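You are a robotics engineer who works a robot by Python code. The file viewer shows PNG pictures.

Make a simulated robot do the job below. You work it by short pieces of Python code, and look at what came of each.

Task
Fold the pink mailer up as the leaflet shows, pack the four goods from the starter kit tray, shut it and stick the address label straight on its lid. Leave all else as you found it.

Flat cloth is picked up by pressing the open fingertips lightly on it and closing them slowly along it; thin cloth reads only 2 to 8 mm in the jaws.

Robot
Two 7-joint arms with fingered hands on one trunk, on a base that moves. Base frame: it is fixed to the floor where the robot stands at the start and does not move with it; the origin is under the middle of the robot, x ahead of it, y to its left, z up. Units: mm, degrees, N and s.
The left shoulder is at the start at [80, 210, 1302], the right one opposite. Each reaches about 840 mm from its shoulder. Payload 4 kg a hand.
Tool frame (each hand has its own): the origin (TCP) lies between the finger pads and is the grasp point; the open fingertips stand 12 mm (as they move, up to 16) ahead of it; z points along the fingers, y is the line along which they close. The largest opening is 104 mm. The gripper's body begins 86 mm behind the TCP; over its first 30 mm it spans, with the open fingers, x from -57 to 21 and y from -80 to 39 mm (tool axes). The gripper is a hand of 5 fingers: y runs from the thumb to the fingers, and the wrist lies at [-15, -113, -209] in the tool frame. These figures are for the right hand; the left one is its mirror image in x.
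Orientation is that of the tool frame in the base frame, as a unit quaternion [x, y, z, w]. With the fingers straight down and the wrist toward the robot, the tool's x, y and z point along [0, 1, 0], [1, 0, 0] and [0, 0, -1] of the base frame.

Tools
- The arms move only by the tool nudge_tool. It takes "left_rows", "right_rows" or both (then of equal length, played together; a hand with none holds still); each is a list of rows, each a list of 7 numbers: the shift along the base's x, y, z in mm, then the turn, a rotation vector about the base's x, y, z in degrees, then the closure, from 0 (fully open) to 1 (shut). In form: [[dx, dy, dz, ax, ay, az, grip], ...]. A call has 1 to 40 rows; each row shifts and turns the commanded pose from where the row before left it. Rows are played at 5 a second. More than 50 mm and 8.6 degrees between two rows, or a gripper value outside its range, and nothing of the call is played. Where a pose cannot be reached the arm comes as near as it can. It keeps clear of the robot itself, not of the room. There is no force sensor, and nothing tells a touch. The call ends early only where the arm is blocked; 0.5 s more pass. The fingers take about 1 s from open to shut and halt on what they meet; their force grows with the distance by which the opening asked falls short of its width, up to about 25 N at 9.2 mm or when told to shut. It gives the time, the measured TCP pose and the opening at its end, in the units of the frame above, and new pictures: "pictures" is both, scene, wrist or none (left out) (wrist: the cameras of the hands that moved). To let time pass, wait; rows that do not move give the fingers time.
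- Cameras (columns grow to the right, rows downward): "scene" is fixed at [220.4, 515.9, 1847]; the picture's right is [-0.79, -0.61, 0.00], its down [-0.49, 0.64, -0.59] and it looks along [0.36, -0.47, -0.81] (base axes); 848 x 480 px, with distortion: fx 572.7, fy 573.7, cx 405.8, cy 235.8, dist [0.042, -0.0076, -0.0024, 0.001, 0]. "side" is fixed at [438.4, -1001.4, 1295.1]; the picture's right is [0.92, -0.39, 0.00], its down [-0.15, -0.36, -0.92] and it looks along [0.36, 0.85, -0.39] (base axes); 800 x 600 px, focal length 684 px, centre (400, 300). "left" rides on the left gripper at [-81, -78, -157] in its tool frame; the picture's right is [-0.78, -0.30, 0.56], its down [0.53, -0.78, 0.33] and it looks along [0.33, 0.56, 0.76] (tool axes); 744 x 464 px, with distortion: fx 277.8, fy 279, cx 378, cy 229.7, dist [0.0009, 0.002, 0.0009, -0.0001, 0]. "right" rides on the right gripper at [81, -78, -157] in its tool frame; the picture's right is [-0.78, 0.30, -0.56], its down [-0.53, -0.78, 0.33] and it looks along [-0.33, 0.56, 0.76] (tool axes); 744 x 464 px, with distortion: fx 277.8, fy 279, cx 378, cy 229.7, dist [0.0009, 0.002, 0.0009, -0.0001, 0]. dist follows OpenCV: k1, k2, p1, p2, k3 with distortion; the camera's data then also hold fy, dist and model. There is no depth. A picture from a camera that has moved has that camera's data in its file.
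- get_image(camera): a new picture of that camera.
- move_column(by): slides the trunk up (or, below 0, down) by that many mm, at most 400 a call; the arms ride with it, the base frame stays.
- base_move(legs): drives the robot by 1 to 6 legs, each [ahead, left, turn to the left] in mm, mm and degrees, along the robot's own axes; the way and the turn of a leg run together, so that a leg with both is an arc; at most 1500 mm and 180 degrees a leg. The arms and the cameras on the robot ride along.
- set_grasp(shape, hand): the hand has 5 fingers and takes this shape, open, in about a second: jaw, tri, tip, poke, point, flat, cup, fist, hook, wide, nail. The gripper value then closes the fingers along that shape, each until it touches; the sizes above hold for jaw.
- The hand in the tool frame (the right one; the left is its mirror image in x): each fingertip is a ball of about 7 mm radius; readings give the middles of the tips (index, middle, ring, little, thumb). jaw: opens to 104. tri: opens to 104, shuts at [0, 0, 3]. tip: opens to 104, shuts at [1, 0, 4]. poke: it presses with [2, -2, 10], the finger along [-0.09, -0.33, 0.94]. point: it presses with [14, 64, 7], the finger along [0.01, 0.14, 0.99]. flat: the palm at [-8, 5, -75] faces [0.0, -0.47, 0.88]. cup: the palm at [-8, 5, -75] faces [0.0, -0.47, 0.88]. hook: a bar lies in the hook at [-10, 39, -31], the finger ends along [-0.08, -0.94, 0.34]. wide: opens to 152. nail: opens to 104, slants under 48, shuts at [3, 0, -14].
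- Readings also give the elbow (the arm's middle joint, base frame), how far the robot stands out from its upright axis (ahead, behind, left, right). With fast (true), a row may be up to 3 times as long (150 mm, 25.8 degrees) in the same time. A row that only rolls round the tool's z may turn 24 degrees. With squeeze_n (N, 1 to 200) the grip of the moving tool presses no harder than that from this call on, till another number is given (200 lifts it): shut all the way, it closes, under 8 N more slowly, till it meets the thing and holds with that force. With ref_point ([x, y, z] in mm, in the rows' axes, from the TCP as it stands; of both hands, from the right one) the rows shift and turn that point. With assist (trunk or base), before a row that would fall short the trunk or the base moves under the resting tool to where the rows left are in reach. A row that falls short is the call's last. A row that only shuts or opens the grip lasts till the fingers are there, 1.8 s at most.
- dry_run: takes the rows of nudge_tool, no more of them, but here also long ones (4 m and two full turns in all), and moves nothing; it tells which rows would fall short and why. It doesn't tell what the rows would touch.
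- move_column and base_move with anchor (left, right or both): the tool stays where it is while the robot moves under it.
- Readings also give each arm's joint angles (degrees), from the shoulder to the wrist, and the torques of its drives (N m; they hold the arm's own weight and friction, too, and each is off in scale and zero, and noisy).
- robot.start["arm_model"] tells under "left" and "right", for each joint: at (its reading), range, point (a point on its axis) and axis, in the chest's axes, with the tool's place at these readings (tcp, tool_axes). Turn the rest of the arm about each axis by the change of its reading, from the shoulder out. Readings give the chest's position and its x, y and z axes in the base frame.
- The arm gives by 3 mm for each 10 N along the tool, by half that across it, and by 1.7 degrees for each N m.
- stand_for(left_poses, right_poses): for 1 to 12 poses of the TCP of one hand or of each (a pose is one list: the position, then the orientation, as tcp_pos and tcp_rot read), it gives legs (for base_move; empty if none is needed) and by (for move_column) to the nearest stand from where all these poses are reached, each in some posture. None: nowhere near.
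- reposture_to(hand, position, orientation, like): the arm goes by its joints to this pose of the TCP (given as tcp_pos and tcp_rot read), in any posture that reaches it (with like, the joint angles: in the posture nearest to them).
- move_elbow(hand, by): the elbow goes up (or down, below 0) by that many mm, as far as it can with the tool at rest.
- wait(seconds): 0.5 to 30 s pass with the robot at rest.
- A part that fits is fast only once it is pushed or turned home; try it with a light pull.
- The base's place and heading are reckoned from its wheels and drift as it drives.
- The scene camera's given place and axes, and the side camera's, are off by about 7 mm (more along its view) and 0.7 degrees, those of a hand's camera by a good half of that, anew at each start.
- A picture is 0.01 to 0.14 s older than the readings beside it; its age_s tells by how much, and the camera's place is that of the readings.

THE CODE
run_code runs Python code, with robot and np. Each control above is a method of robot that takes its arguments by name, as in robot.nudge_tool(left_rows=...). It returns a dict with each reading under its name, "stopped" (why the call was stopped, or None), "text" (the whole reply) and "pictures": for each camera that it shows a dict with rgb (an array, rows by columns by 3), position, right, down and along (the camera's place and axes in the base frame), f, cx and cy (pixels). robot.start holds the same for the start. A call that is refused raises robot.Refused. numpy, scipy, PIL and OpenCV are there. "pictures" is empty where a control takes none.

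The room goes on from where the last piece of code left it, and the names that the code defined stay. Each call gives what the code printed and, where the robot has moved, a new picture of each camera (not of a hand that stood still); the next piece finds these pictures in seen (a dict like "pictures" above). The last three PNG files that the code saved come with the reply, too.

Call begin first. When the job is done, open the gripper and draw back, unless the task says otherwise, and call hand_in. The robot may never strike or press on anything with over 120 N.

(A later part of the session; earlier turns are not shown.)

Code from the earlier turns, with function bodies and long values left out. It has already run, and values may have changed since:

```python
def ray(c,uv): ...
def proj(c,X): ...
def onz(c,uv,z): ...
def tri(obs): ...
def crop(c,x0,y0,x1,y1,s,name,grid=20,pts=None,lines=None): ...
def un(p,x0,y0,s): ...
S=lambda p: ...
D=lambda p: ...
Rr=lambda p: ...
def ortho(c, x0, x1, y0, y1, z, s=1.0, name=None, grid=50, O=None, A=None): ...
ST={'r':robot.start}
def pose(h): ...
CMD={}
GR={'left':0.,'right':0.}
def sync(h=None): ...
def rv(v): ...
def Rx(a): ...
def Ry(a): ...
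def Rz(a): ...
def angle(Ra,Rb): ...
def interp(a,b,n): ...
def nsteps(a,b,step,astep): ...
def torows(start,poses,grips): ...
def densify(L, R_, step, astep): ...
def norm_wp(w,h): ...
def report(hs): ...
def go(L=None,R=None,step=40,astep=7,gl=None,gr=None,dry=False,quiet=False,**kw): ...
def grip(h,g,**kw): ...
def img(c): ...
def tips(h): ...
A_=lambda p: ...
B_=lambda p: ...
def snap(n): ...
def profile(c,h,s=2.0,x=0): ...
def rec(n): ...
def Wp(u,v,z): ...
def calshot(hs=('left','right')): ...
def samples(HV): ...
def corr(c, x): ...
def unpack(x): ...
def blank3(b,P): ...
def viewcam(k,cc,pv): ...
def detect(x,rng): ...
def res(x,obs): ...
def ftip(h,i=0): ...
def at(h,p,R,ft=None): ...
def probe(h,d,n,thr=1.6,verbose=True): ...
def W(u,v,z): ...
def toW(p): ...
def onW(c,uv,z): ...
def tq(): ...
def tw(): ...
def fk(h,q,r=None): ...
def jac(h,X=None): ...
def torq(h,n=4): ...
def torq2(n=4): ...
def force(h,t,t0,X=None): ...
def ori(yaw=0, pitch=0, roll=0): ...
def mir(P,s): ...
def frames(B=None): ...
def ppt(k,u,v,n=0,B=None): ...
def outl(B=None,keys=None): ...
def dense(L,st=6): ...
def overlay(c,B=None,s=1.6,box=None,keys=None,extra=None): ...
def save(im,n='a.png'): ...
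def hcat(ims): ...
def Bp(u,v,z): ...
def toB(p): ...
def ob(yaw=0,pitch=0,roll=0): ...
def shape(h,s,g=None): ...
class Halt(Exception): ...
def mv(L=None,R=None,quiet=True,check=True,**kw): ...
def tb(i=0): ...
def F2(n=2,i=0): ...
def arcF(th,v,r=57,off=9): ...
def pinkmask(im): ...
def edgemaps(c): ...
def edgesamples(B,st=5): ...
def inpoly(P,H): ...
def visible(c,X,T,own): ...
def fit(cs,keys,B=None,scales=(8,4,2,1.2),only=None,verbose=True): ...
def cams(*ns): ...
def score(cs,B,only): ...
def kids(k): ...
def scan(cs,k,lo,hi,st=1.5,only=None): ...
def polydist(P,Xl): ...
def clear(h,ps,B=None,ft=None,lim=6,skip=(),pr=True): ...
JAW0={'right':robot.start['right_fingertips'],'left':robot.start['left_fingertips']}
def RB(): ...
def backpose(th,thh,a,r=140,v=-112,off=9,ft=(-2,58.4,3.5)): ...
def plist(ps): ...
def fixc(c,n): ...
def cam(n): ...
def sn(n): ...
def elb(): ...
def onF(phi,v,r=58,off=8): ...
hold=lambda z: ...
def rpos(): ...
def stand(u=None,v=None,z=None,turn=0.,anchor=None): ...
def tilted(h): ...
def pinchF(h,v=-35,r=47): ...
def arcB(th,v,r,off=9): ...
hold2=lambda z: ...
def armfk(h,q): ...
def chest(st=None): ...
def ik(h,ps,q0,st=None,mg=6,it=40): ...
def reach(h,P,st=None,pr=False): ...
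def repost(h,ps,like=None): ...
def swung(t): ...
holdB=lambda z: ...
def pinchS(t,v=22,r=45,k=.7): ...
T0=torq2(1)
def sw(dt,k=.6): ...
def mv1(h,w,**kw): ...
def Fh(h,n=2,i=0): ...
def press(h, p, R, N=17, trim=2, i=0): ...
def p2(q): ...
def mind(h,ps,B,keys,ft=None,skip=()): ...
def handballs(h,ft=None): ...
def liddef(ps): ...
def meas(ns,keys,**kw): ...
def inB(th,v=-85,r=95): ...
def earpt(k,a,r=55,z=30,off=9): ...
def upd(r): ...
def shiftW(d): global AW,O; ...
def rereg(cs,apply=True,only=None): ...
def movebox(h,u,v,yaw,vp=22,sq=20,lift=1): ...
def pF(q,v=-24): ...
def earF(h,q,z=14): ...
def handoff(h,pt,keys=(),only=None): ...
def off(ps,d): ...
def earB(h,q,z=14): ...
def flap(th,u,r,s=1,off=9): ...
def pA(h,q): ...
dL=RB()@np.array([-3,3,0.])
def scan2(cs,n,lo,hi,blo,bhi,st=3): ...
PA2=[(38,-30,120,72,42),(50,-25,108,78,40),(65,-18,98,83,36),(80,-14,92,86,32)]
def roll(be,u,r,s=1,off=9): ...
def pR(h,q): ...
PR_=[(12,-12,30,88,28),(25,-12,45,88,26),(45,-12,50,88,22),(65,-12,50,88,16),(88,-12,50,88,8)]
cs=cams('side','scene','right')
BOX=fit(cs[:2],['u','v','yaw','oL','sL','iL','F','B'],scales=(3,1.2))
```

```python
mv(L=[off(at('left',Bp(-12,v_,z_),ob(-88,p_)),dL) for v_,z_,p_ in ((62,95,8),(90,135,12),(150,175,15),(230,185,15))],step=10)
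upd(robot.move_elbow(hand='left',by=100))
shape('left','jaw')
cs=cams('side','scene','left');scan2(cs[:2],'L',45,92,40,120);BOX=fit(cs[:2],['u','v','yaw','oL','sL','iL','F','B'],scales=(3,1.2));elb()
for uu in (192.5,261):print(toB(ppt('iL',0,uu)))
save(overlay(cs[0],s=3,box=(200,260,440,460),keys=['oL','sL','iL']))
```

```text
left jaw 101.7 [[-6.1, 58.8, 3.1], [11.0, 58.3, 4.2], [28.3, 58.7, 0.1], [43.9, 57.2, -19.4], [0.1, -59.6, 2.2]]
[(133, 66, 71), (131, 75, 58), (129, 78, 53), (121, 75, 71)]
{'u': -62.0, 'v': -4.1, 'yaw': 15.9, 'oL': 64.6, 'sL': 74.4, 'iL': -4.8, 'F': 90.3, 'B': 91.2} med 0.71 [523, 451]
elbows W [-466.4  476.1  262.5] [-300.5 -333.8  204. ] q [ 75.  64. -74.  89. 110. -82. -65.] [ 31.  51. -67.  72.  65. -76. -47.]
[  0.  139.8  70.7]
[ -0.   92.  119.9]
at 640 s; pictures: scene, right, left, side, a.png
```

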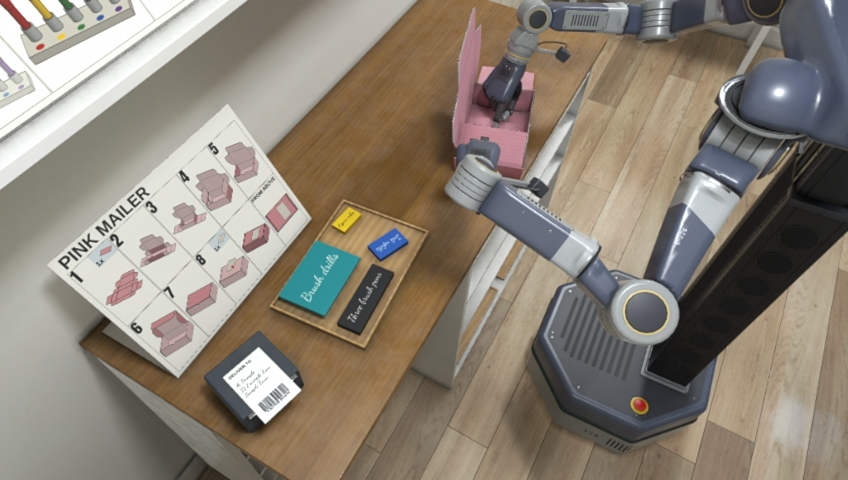

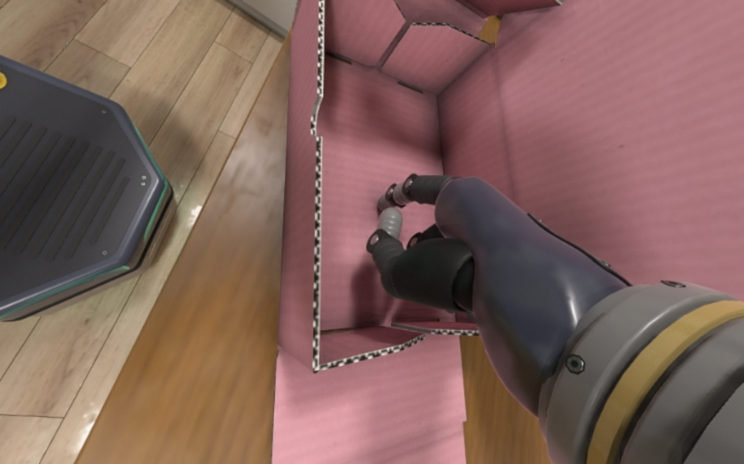

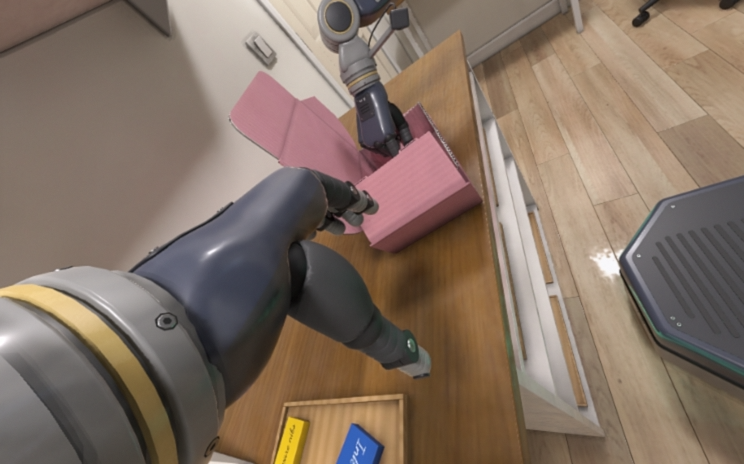

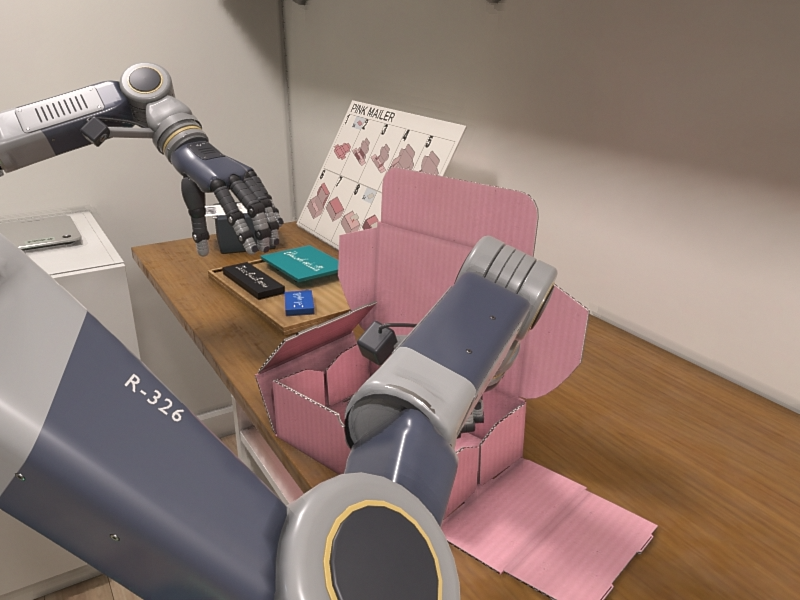

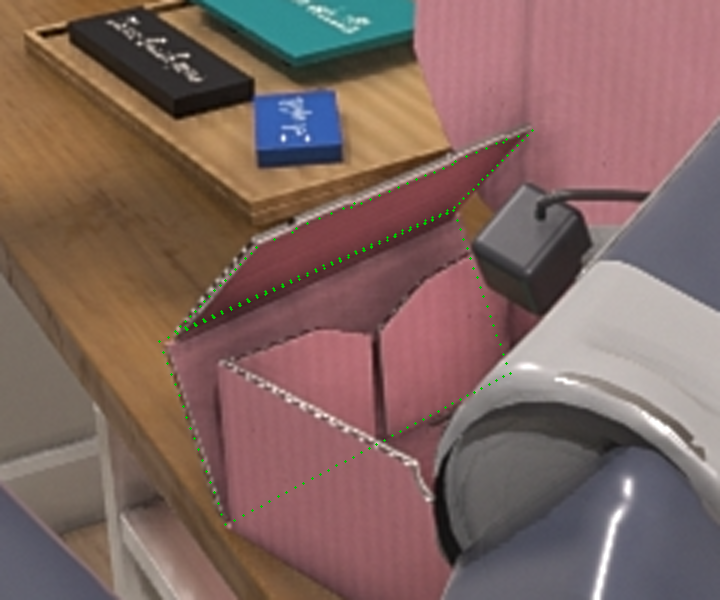

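```python
def jawpose(h,th,fi,u=-14):
    s=1 if h=='left' else -1
    d=np.array([th[0]-fi[0],fi[1]-th[1]],float);D=np.linalg.norm(d);pit=np.degrees(np.arctan2(d[1],d[0]));g=float(np.clip((118-D)/103,0,1))
    R=ob(-90*s,pit);mid=Bp(u,s*(th[0]+fi[0])/2,(th[1]+fi[1])/2)
    return (mid-R@np.array([0,-.5,3.3]),R),g
def jawtips(h,g):
    a=np.array(JAW0[h],float);m=np.array([-1,1,1]) if h=='left' else 1
    b_=np.array([[6,7,4],[-11,7,4],[-27,8,0],[-42,10,-12],[0,-8,3]])*m
    return np.round(a*(1-g)+b_*g,1).tolist()
def gow(h,wps,step=5,astep=3,**kw):
    poses=[];gs=[];cur=CMD[h];g0=GR[h];last=g0
    for ps,g in wps:
        n=nsteps(cur,ps,step,astep)
        for i,q in enumerate(interp(cur,ps,n)):
            gi=g0+(g-g0)*(i+1)/n
            if abs(gi-last)>=.035: last=gi
            poses.append(q);gs.append(float(last))
        cur=ps;g0=g
    if abs(g0-last)>.03: gs[-1]=float(g0)
    idx=np.unique(np.linspace(0,len(poses)-1,min(len(poses),40)).round().astype(int))
    t=robot.dry_run(**{h+'_rows':torows(CMD[h],[poses[i] for i in idx],[gs[i] for i in idx])})['text']
    if not t.startswith('every'): print(t[:600]);raise Halt('reach')
    for i in range(0,len(poses),40):
        r=upd(robot.nudge_tool(**{h+'_rows':torows(CMD[h],poses[i:i+40],gs[i:i+40])},**kw));CMD[h]=poses[i:i+40][-1];GR[h]=gs[i:i+40][-1]
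        if r.get('stopped'): sync(h);raise Halt('stopped')
JP=[((200,75),(135,160),65,70),((165,55),(100,135),65,70),((140,52),(78,120),78,70),((121,50),(60,104),90,70),((121,48),(57,82),90,90),((121,42),(60,60),90,115),((121,36),(69,41.5),90,140),((121,29),(82,30.5),90,160),((121,25),(91,26),90,171),((121,24),(98,24),90,180)]
for th,fi,o,be in JP:
    ps,g=jawpose('left',th,fi);print(be,'g %.2f'%g,end=' ');clear('left',ps,{**BOX,'oL':o,'sL':be/2,'iL':be/2},jawtips('left',g),lim=3)
def JW(h,i,d):
    ps,g=jawpose(h,*JP[i][:2]);return off(ps,d),g
gow('left',[JW('left',0,dL)],step=15,astep=6);elb()
dL=handoff('left',(0,113,50))
```

```text
70 g 0.11 left clear
70 g 0.14 left clear
70 g 0.25 left iL/middleD:1 iL/indexD:2
70 g 0.35 left eFL/thumbD:-1 oL/thumbD:0 iL/middleD:-3 iL/indexD:-2 iL/ringD:1
90 g 0.44 left eFL/thumbD:-1 oL/thumbD:-1 iL/middleD:-5 iL/indexD:-5 iL/ringD:-1
115 g 0.53 left eFL/thumbD:-1 oL/thumbD:-1 iL/middleD:-4 iL/indexD:-4 iL/ringD:0
140 g 0.64 left eFL/thumbD:-2 oL/thumbD:-1 iL/middleD:-2 iL/indexD:-2 iL/ringD:2
160 g 0.77 left eFL/thumbD:-2 oL/thumbD:-1 iL/indexD:0 iL/middleD:0 iL/ringD:2
171 g 0.85 left eFL/thumbD:-2 oL/thumbD:-1 iL/indexD:0 iL/middleD:0 iL/ringD:1
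180 g 0.92 left eFL/thumbD:-2 oL/thumbD:-1 iL/indexD:0 iL/middleD:0 iL/ringD:1
elbows W [-474.9  374.8  149.7] [-300.5 -333.8  204. ] q [ 70.  35. -73.  77. 122. -78. -92.] [ 31.  51. -67.  72.  65. -76. -47.]
{'u': -68.5, 'v': -5.3, 'yaw': 15.7, 'z': 5.7} med 0.94 [337]
offset left [-6.1  0.6  4.7]
at 642 s; pictures: scene, right, left, side
```

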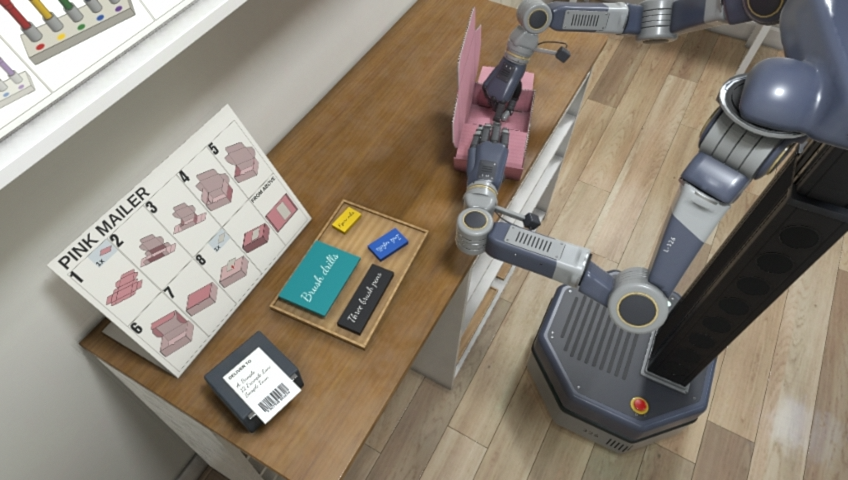

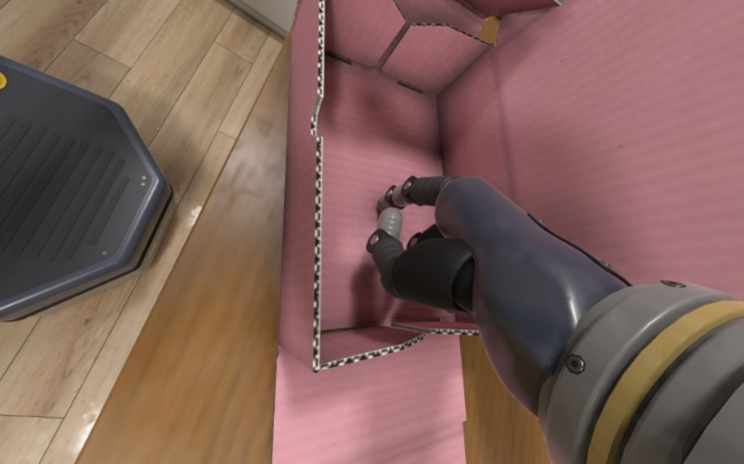

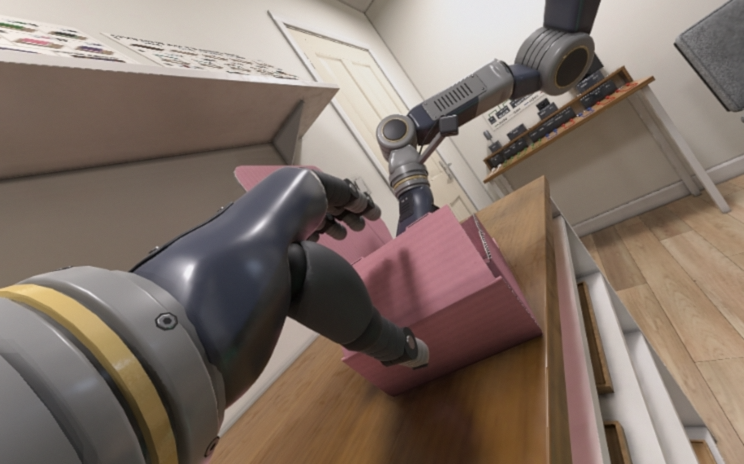

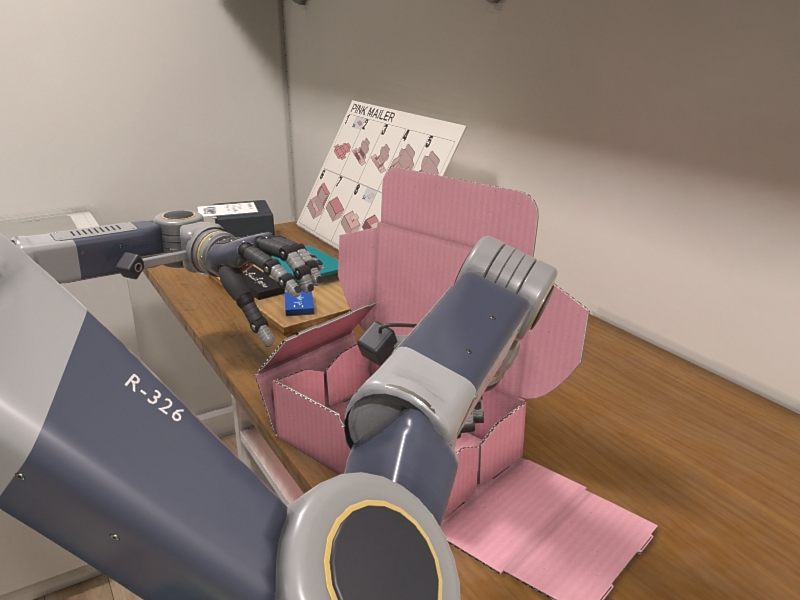

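```python
import inspect
print(BOX)
print(JP)
print(dL)
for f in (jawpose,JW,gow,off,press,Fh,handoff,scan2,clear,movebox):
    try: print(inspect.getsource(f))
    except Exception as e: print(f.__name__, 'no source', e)
cs=cams('scene','side','left','right')
print(type(cs))
```

```text
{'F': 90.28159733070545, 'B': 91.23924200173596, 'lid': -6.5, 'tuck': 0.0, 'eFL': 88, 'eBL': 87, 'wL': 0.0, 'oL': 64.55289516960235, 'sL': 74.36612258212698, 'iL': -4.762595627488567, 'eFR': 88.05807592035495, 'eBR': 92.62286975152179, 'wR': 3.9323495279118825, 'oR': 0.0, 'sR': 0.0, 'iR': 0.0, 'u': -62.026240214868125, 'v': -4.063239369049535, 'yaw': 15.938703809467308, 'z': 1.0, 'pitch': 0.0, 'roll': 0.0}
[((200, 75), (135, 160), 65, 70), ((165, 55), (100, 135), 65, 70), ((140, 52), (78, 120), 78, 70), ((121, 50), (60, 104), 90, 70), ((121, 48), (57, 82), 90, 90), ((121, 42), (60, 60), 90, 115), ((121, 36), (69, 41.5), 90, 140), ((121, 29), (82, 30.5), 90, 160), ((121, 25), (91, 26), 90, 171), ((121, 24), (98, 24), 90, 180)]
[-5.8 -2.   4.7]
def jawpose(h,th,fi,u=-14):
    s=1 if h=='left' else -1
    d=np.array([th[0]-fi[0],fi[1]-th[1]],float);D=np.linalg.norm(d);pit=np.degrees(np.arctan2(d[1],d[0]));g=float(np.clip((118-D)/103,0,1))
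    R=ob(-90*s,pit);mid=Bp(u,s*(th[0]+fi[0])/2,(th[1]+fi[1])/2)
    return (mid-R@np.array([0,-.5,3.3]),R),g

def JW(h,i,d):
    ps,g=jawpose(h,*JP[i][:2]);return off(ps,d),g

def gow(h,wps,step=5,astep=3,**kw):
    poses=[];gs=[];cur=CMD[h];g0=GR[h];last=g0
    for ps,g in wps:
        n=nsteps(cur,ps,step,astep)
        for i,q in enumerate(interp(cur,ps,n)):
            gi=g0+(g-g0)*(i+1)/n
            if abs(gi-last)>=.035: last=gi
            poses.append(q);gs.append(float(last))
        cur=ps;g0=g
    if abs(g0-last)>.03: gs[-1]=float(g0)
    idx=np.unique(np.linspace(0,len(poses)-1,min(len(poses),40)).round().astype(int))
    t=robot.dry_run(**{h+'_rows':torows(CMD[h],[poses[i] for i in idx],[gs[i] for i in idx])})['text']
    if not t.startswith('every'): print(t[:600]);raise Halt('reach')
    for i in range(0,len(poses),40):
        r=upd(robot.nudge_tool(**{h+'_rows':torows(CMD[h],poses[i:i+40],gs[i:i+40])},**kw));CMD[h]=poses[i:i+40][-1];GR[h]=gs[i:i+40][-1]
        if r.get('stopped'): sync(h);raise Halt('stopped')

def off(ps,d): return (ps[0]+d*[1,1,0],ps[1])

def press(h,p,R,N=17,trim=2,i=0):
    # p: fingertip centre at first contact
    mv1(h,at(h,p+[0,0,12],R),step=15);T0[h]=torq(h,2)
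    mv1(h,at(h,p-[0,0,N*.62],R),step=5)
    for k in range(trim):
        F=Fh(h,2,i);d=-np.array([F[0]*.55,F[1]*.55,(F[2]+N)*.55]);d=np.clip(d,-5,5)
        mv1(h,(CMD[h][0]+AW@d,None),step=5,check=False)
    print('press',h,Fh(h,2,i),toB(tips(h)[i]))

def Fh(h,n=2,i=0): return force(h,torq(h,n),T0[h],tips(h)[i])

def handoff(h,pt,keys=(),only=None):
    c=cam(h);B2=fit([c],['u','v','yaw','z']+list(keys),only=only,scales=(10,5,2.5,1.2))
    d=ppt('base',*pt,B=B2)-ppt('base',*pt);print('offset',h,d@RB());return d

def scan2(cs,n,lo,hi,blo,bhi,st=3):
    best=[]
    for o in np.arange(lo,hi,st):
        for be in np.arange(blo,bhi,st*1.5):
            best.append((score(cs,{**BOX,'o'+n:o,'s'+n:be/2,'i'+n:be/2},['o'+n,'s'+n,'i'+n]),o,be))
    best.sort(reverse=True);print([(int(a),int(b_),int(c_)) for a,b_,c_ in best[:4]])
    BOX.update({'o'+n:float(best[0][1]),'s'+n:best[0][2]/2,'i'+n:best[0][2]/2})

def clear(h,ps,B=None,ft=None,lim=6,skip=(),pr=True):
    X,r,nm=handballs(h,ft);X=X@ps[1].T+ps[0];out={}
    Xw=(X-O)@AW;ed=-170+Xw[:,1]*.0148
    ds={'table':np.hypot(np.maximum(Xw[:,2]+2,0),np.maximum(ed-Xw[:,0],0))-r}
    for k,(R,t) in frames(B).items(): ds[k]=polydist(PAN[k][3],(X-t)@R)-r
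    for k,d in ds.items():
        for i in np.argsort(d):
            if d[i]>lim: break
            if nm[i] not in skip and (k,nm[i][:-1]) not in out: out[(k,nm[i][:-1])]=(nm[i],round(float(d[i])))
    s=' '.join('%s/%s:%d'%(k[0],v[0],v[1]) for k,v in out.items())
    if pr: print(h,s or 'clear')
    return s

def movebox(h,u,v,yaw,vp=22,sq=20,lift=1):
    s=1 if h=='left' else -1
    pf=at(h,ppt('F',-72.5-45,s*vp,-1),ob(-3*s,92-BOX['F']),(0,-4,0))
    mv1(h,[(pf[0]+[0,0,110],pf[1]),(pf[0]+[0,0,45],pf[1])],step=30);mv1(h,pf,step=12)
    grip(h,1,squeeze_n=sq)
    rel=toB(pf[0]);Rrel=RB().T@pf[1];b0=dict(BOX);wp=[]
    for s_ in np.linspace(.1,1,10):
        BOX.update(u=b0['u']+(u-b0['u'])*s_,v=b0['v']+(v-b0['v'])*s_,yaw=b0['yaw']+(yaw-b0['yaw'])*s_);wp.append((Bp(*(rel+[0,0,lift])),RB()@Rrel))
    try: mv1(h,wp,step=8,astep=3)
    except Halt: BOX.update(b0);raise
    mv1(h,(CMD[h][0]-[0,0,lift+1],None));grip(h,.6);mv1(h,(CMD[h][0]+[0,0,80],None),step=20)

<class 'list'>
at 642 s; pictures: none, as the robot has not moved
```

```python
print(toB(tips('left')), toB(tips('right')))
```

```text
[[-21.7 135.6 159.4]
 [ -5.7 134.8 159.8]
 [ 11.8 138.6 162.6]
 [ 26.7 151.5 172.6]
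 [-16.4 201.3  75.3]] [[  1.1 -14.9   9.5]
 [ -5.4 -77.5  76.7]
 [  6.4 -86.2  83.4]
 [ 18.1 -91.9  87.7]
 [-14.3 -37.   41.2]]
at 642 s; pictures: none, as the robot has not moved
```

```python
cs=cams('scene','side','left','right')
save(np.vstack([overlay(cs[2],s=1.4),overlay(cs[3],s=1.4)]),'a.png')
save(hcat([overlay(cs[0],s=2,box=(250,100,700,440))]),'b.png')
```

```text
at 642 s; pictures: a.png, b.png
```

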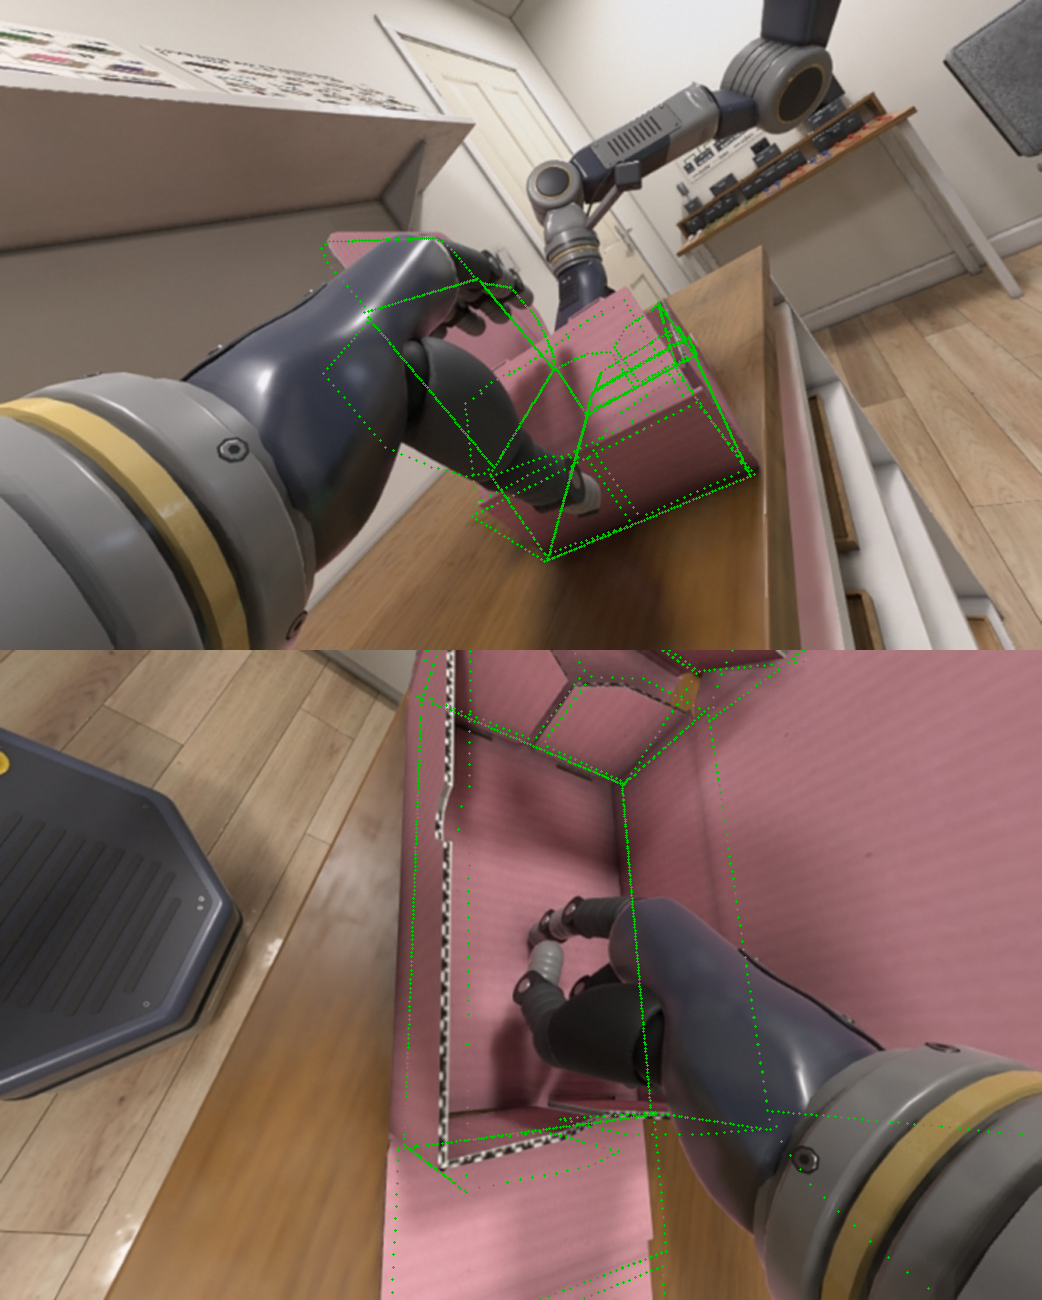

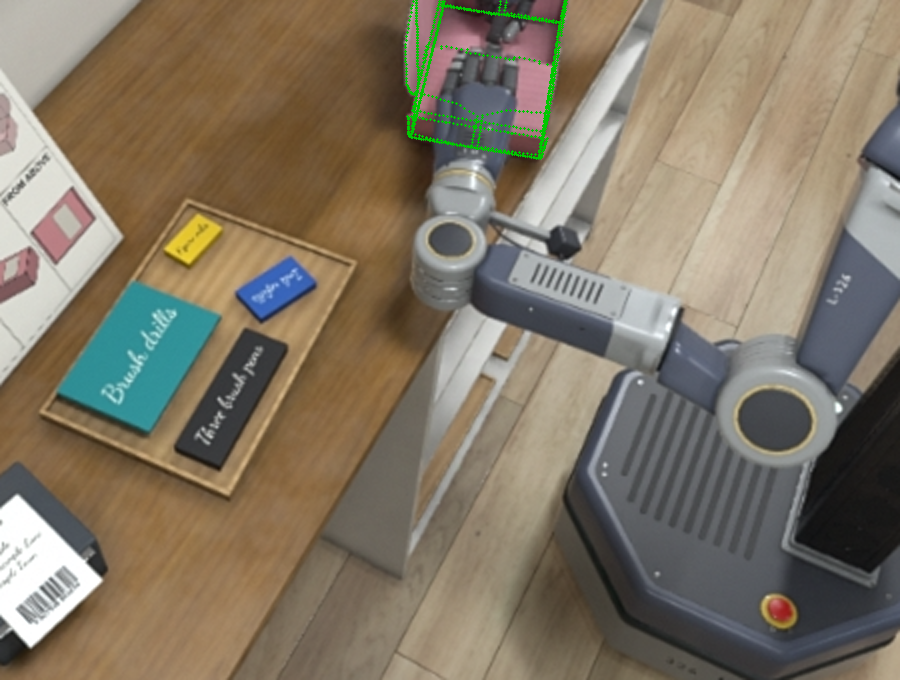

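```python
dL=RB()@np.array([-5,1.5,0])
T0['left']=torq('left',2)
gow('left',[JW('left',i,dL) for i in range(1,5)])
print(toB(tips('left')).round(0)); print(F2() if False else '')
cs=cams('scene','side','left','right')
B2={**BOX,'oL':90,'sL':45,'iL':45}
save(np.vstack([overlay(cs[2],B2,s=1.4),overlay(cs[3],B2,s=1.4)]),'a.png')
save(hcat([overlay(cs[0],B2,s=3,box=(380,0,620,220)),overlay(cs[1],B2,s=3,box=(250,180,500,400))]),'b.png')
```

```text
[[-23.  60.  83.]
 [ -7.  56.  85.]
 [ 10.  61.  87.]
 [ 24.  66.  97.]
 [-18. 128.  48.]]
at 649 s; pictures: scene, left, side, a.png, b.png
```

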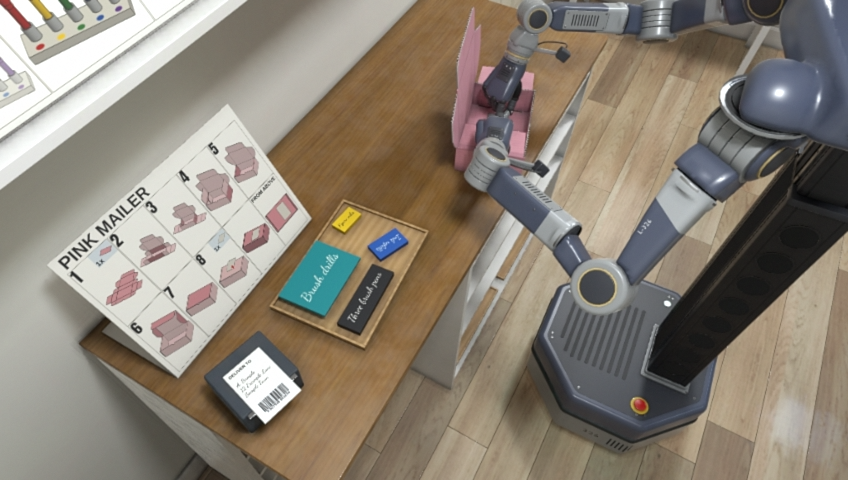

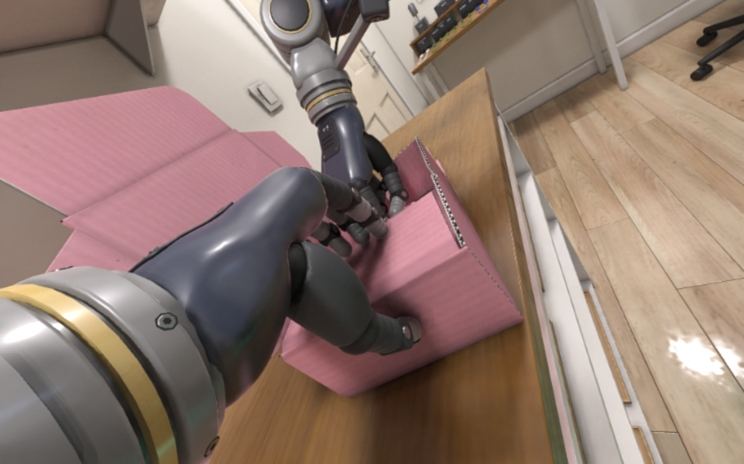

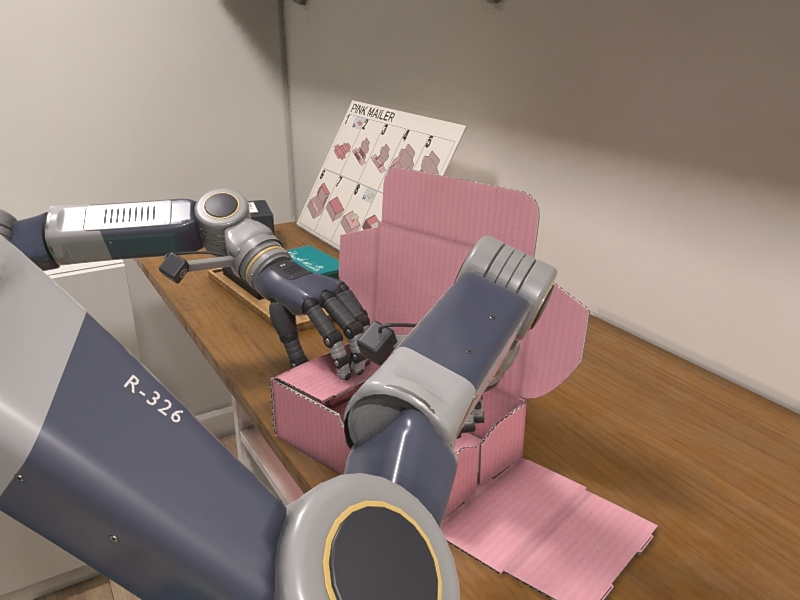

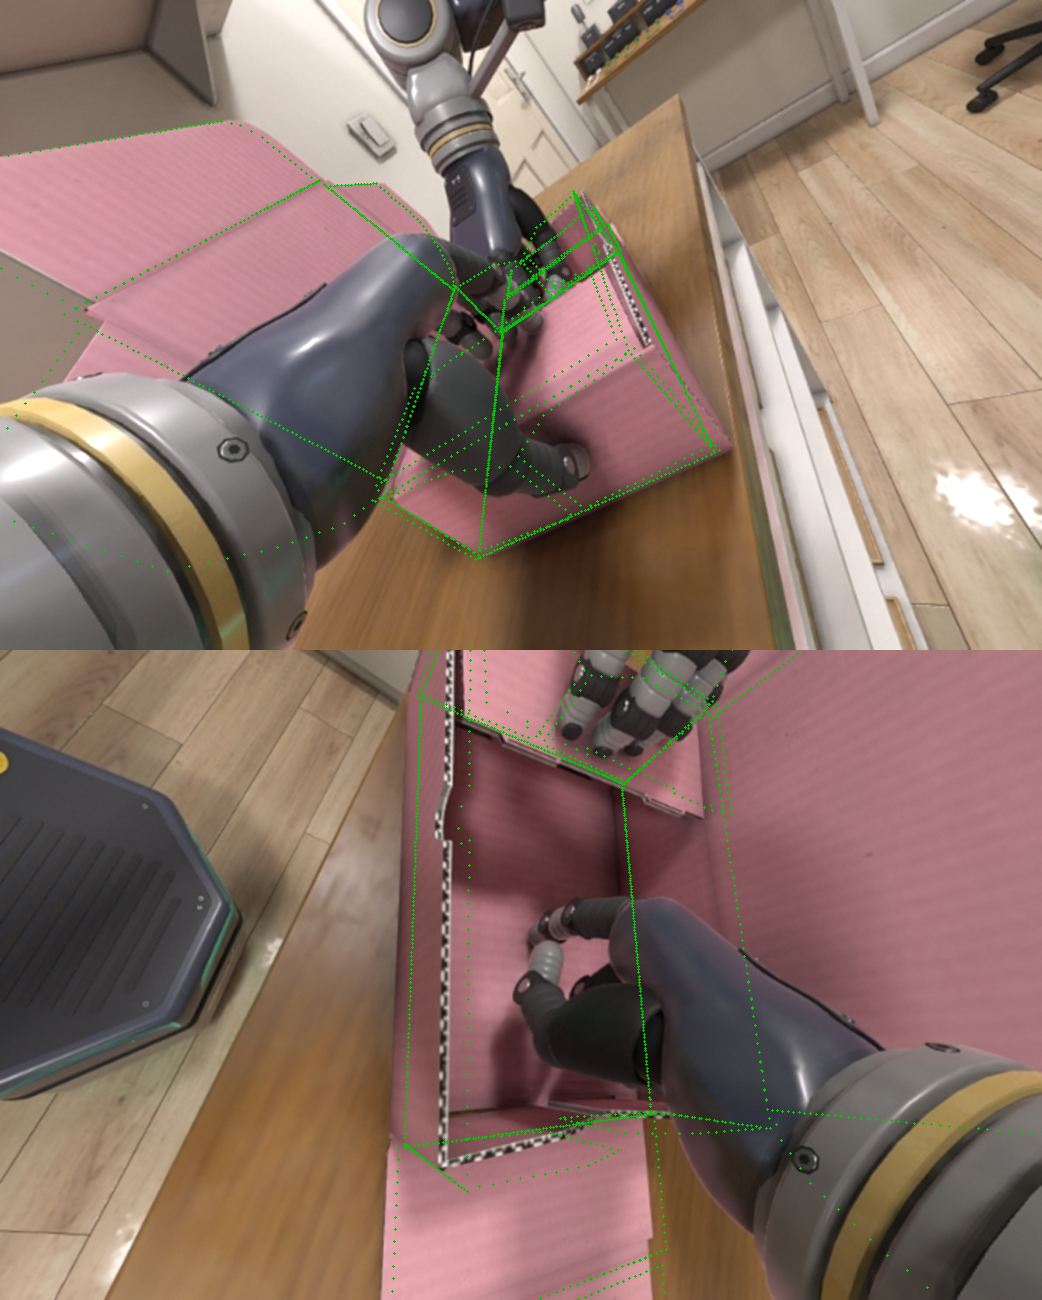

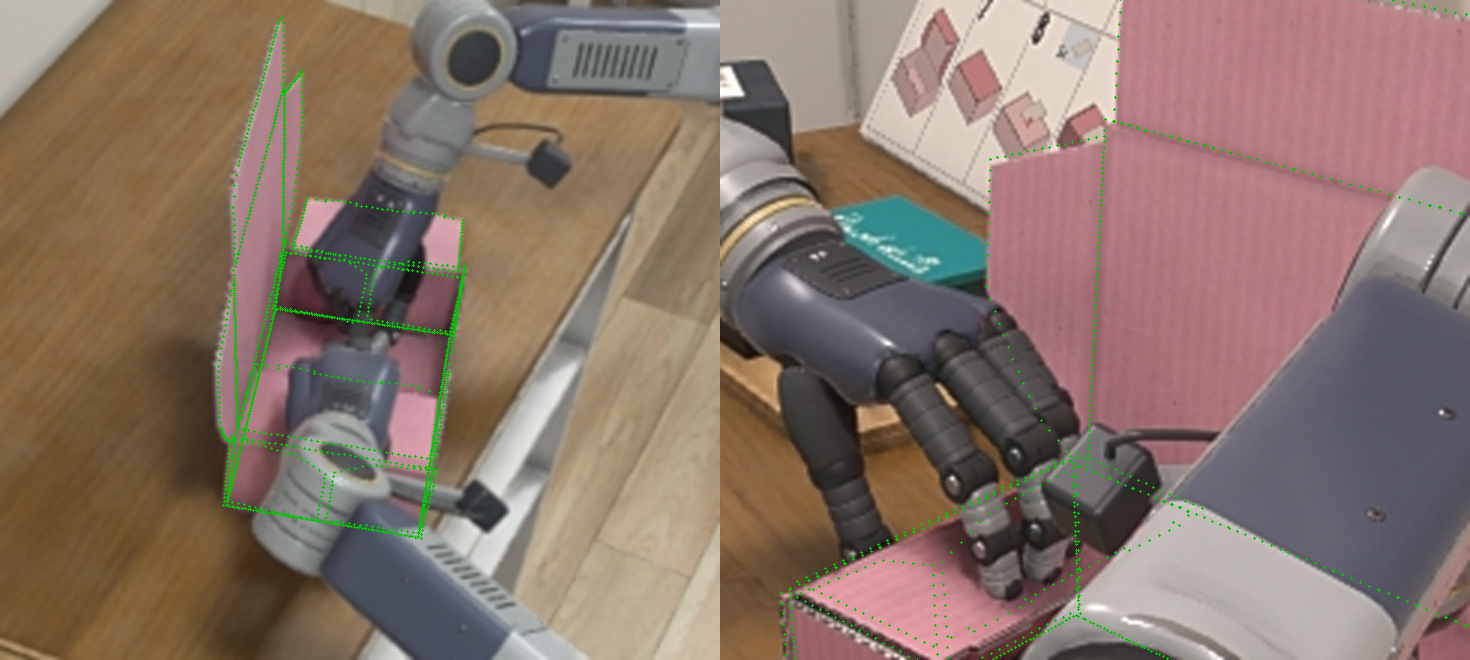

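```python
gow('left',[JW('left',i,dL) for i in range(5,7)],step=4,astep=2.5)
print(toB(tips('left')).round(0), ST['r']['left_width'])
cs=cams('scene','side','left','right')
B2={**BOX,'oL':90,'sL':70,'iL':70}
save(np.vstack([overlay(cs[2],B2,s=1.4),overlay(cs[3],B2,s=1.4)]),'a.png')
```

```text
[[-24.  69.  42.]
 [ -8.  67.  43.]
 [  9.  72.  45.]
 [ 24.  71.  57.]
 [-18. 128.  38.]] 46.2
at 651 s; pictures: scene, right, left, side, a.png
```

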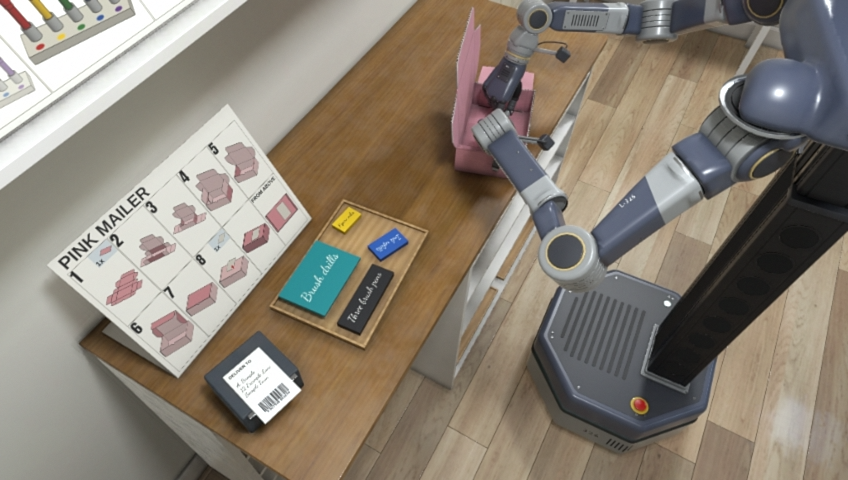

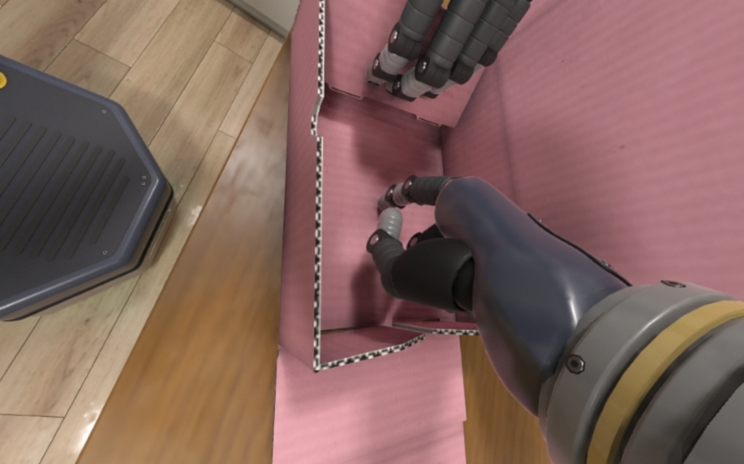

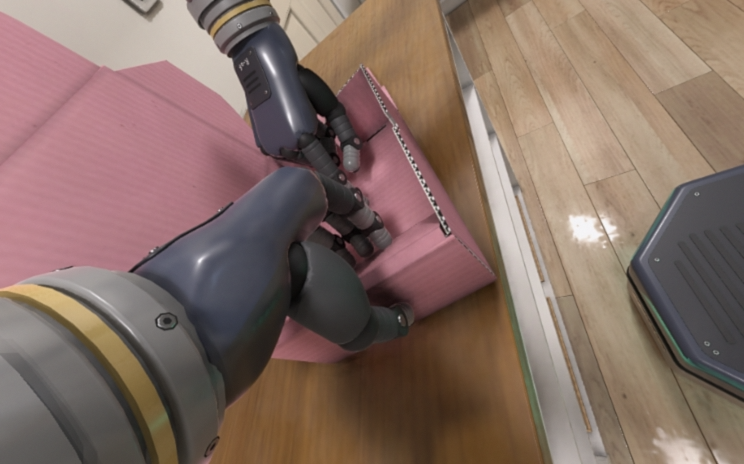

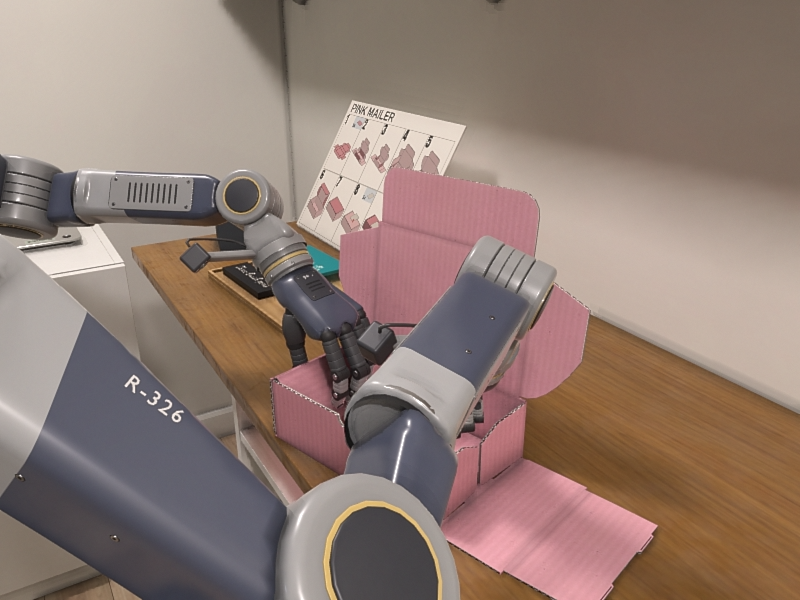

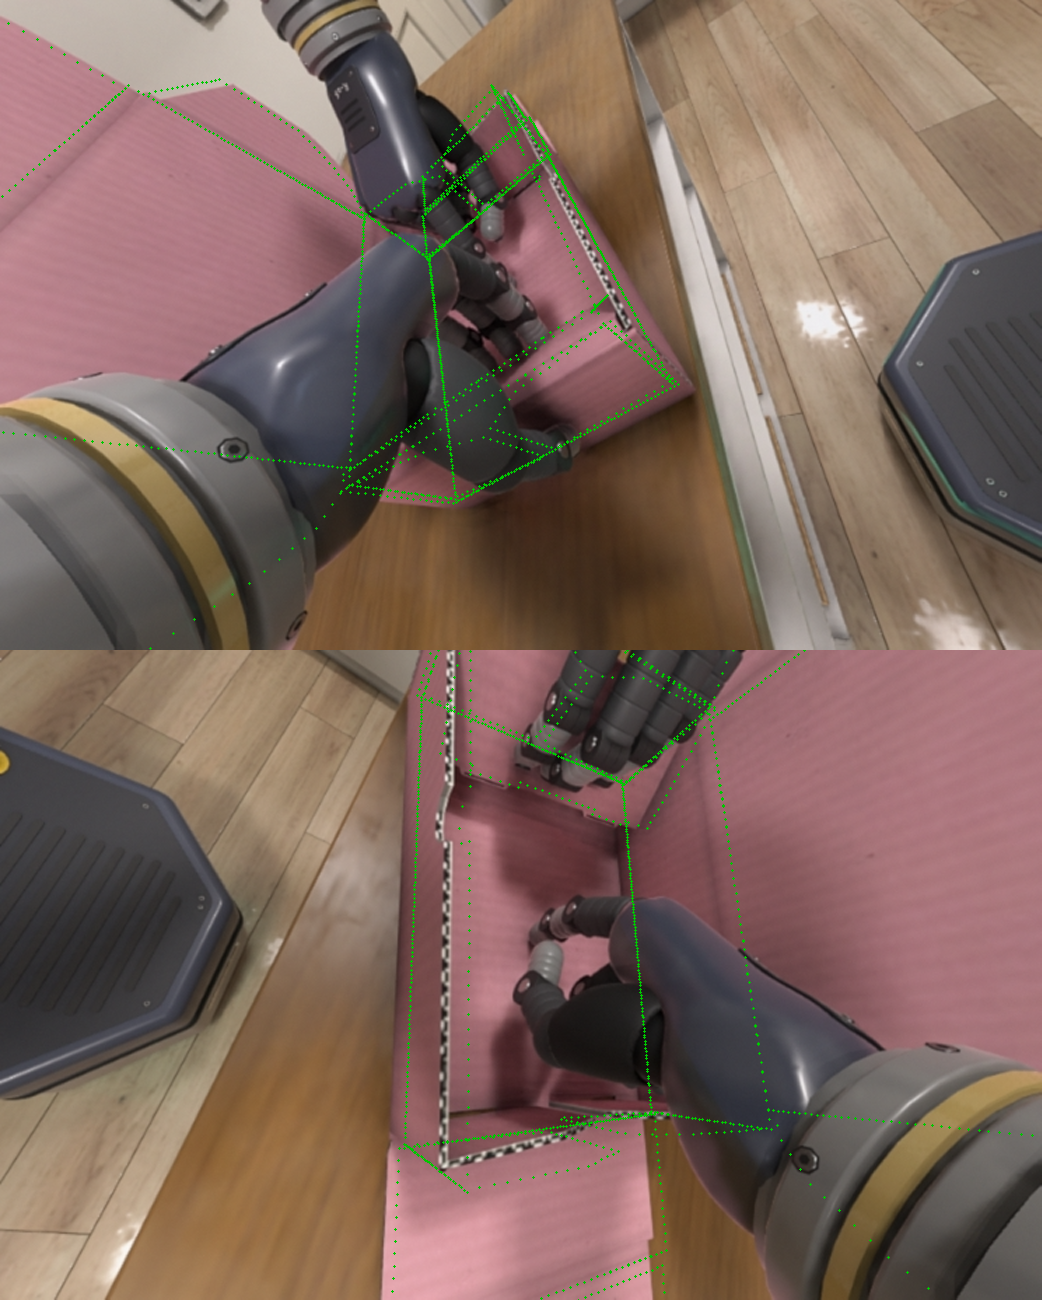

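```python
mv1('right',(CMD['right'][0]+[0,0,18],None),step=6)
print(toB(tips('right')[0]))
gow('left',[JW('left',i,dL) for i in range(7,9)],step=3,astep=2)
print(toB(tips('left')).round(0), ST['r']['left_width'])
cs=cams('scene','side','left','right')
B2={**BOX,'oL':90,'sL':85,'iL':85}
save(np.vstack([overlay(cs[2],B2,s=1.4),overlay(cs[3],B2,s=1.4)]),'a.png')
crop(cs[3],290,0,520,160,5,'b.png')
```

```text
[ -0.7 -17.1  17.4]
[[-24.  89.  29.]
 [ -7.  88.  30.]
 [  9.  88.  35.]
 [ 24.  92.  45.]
 [-19. 117.  32.]] 19.3
at 655 s; pictures: scene, right, left, side, a.png, b.png
```

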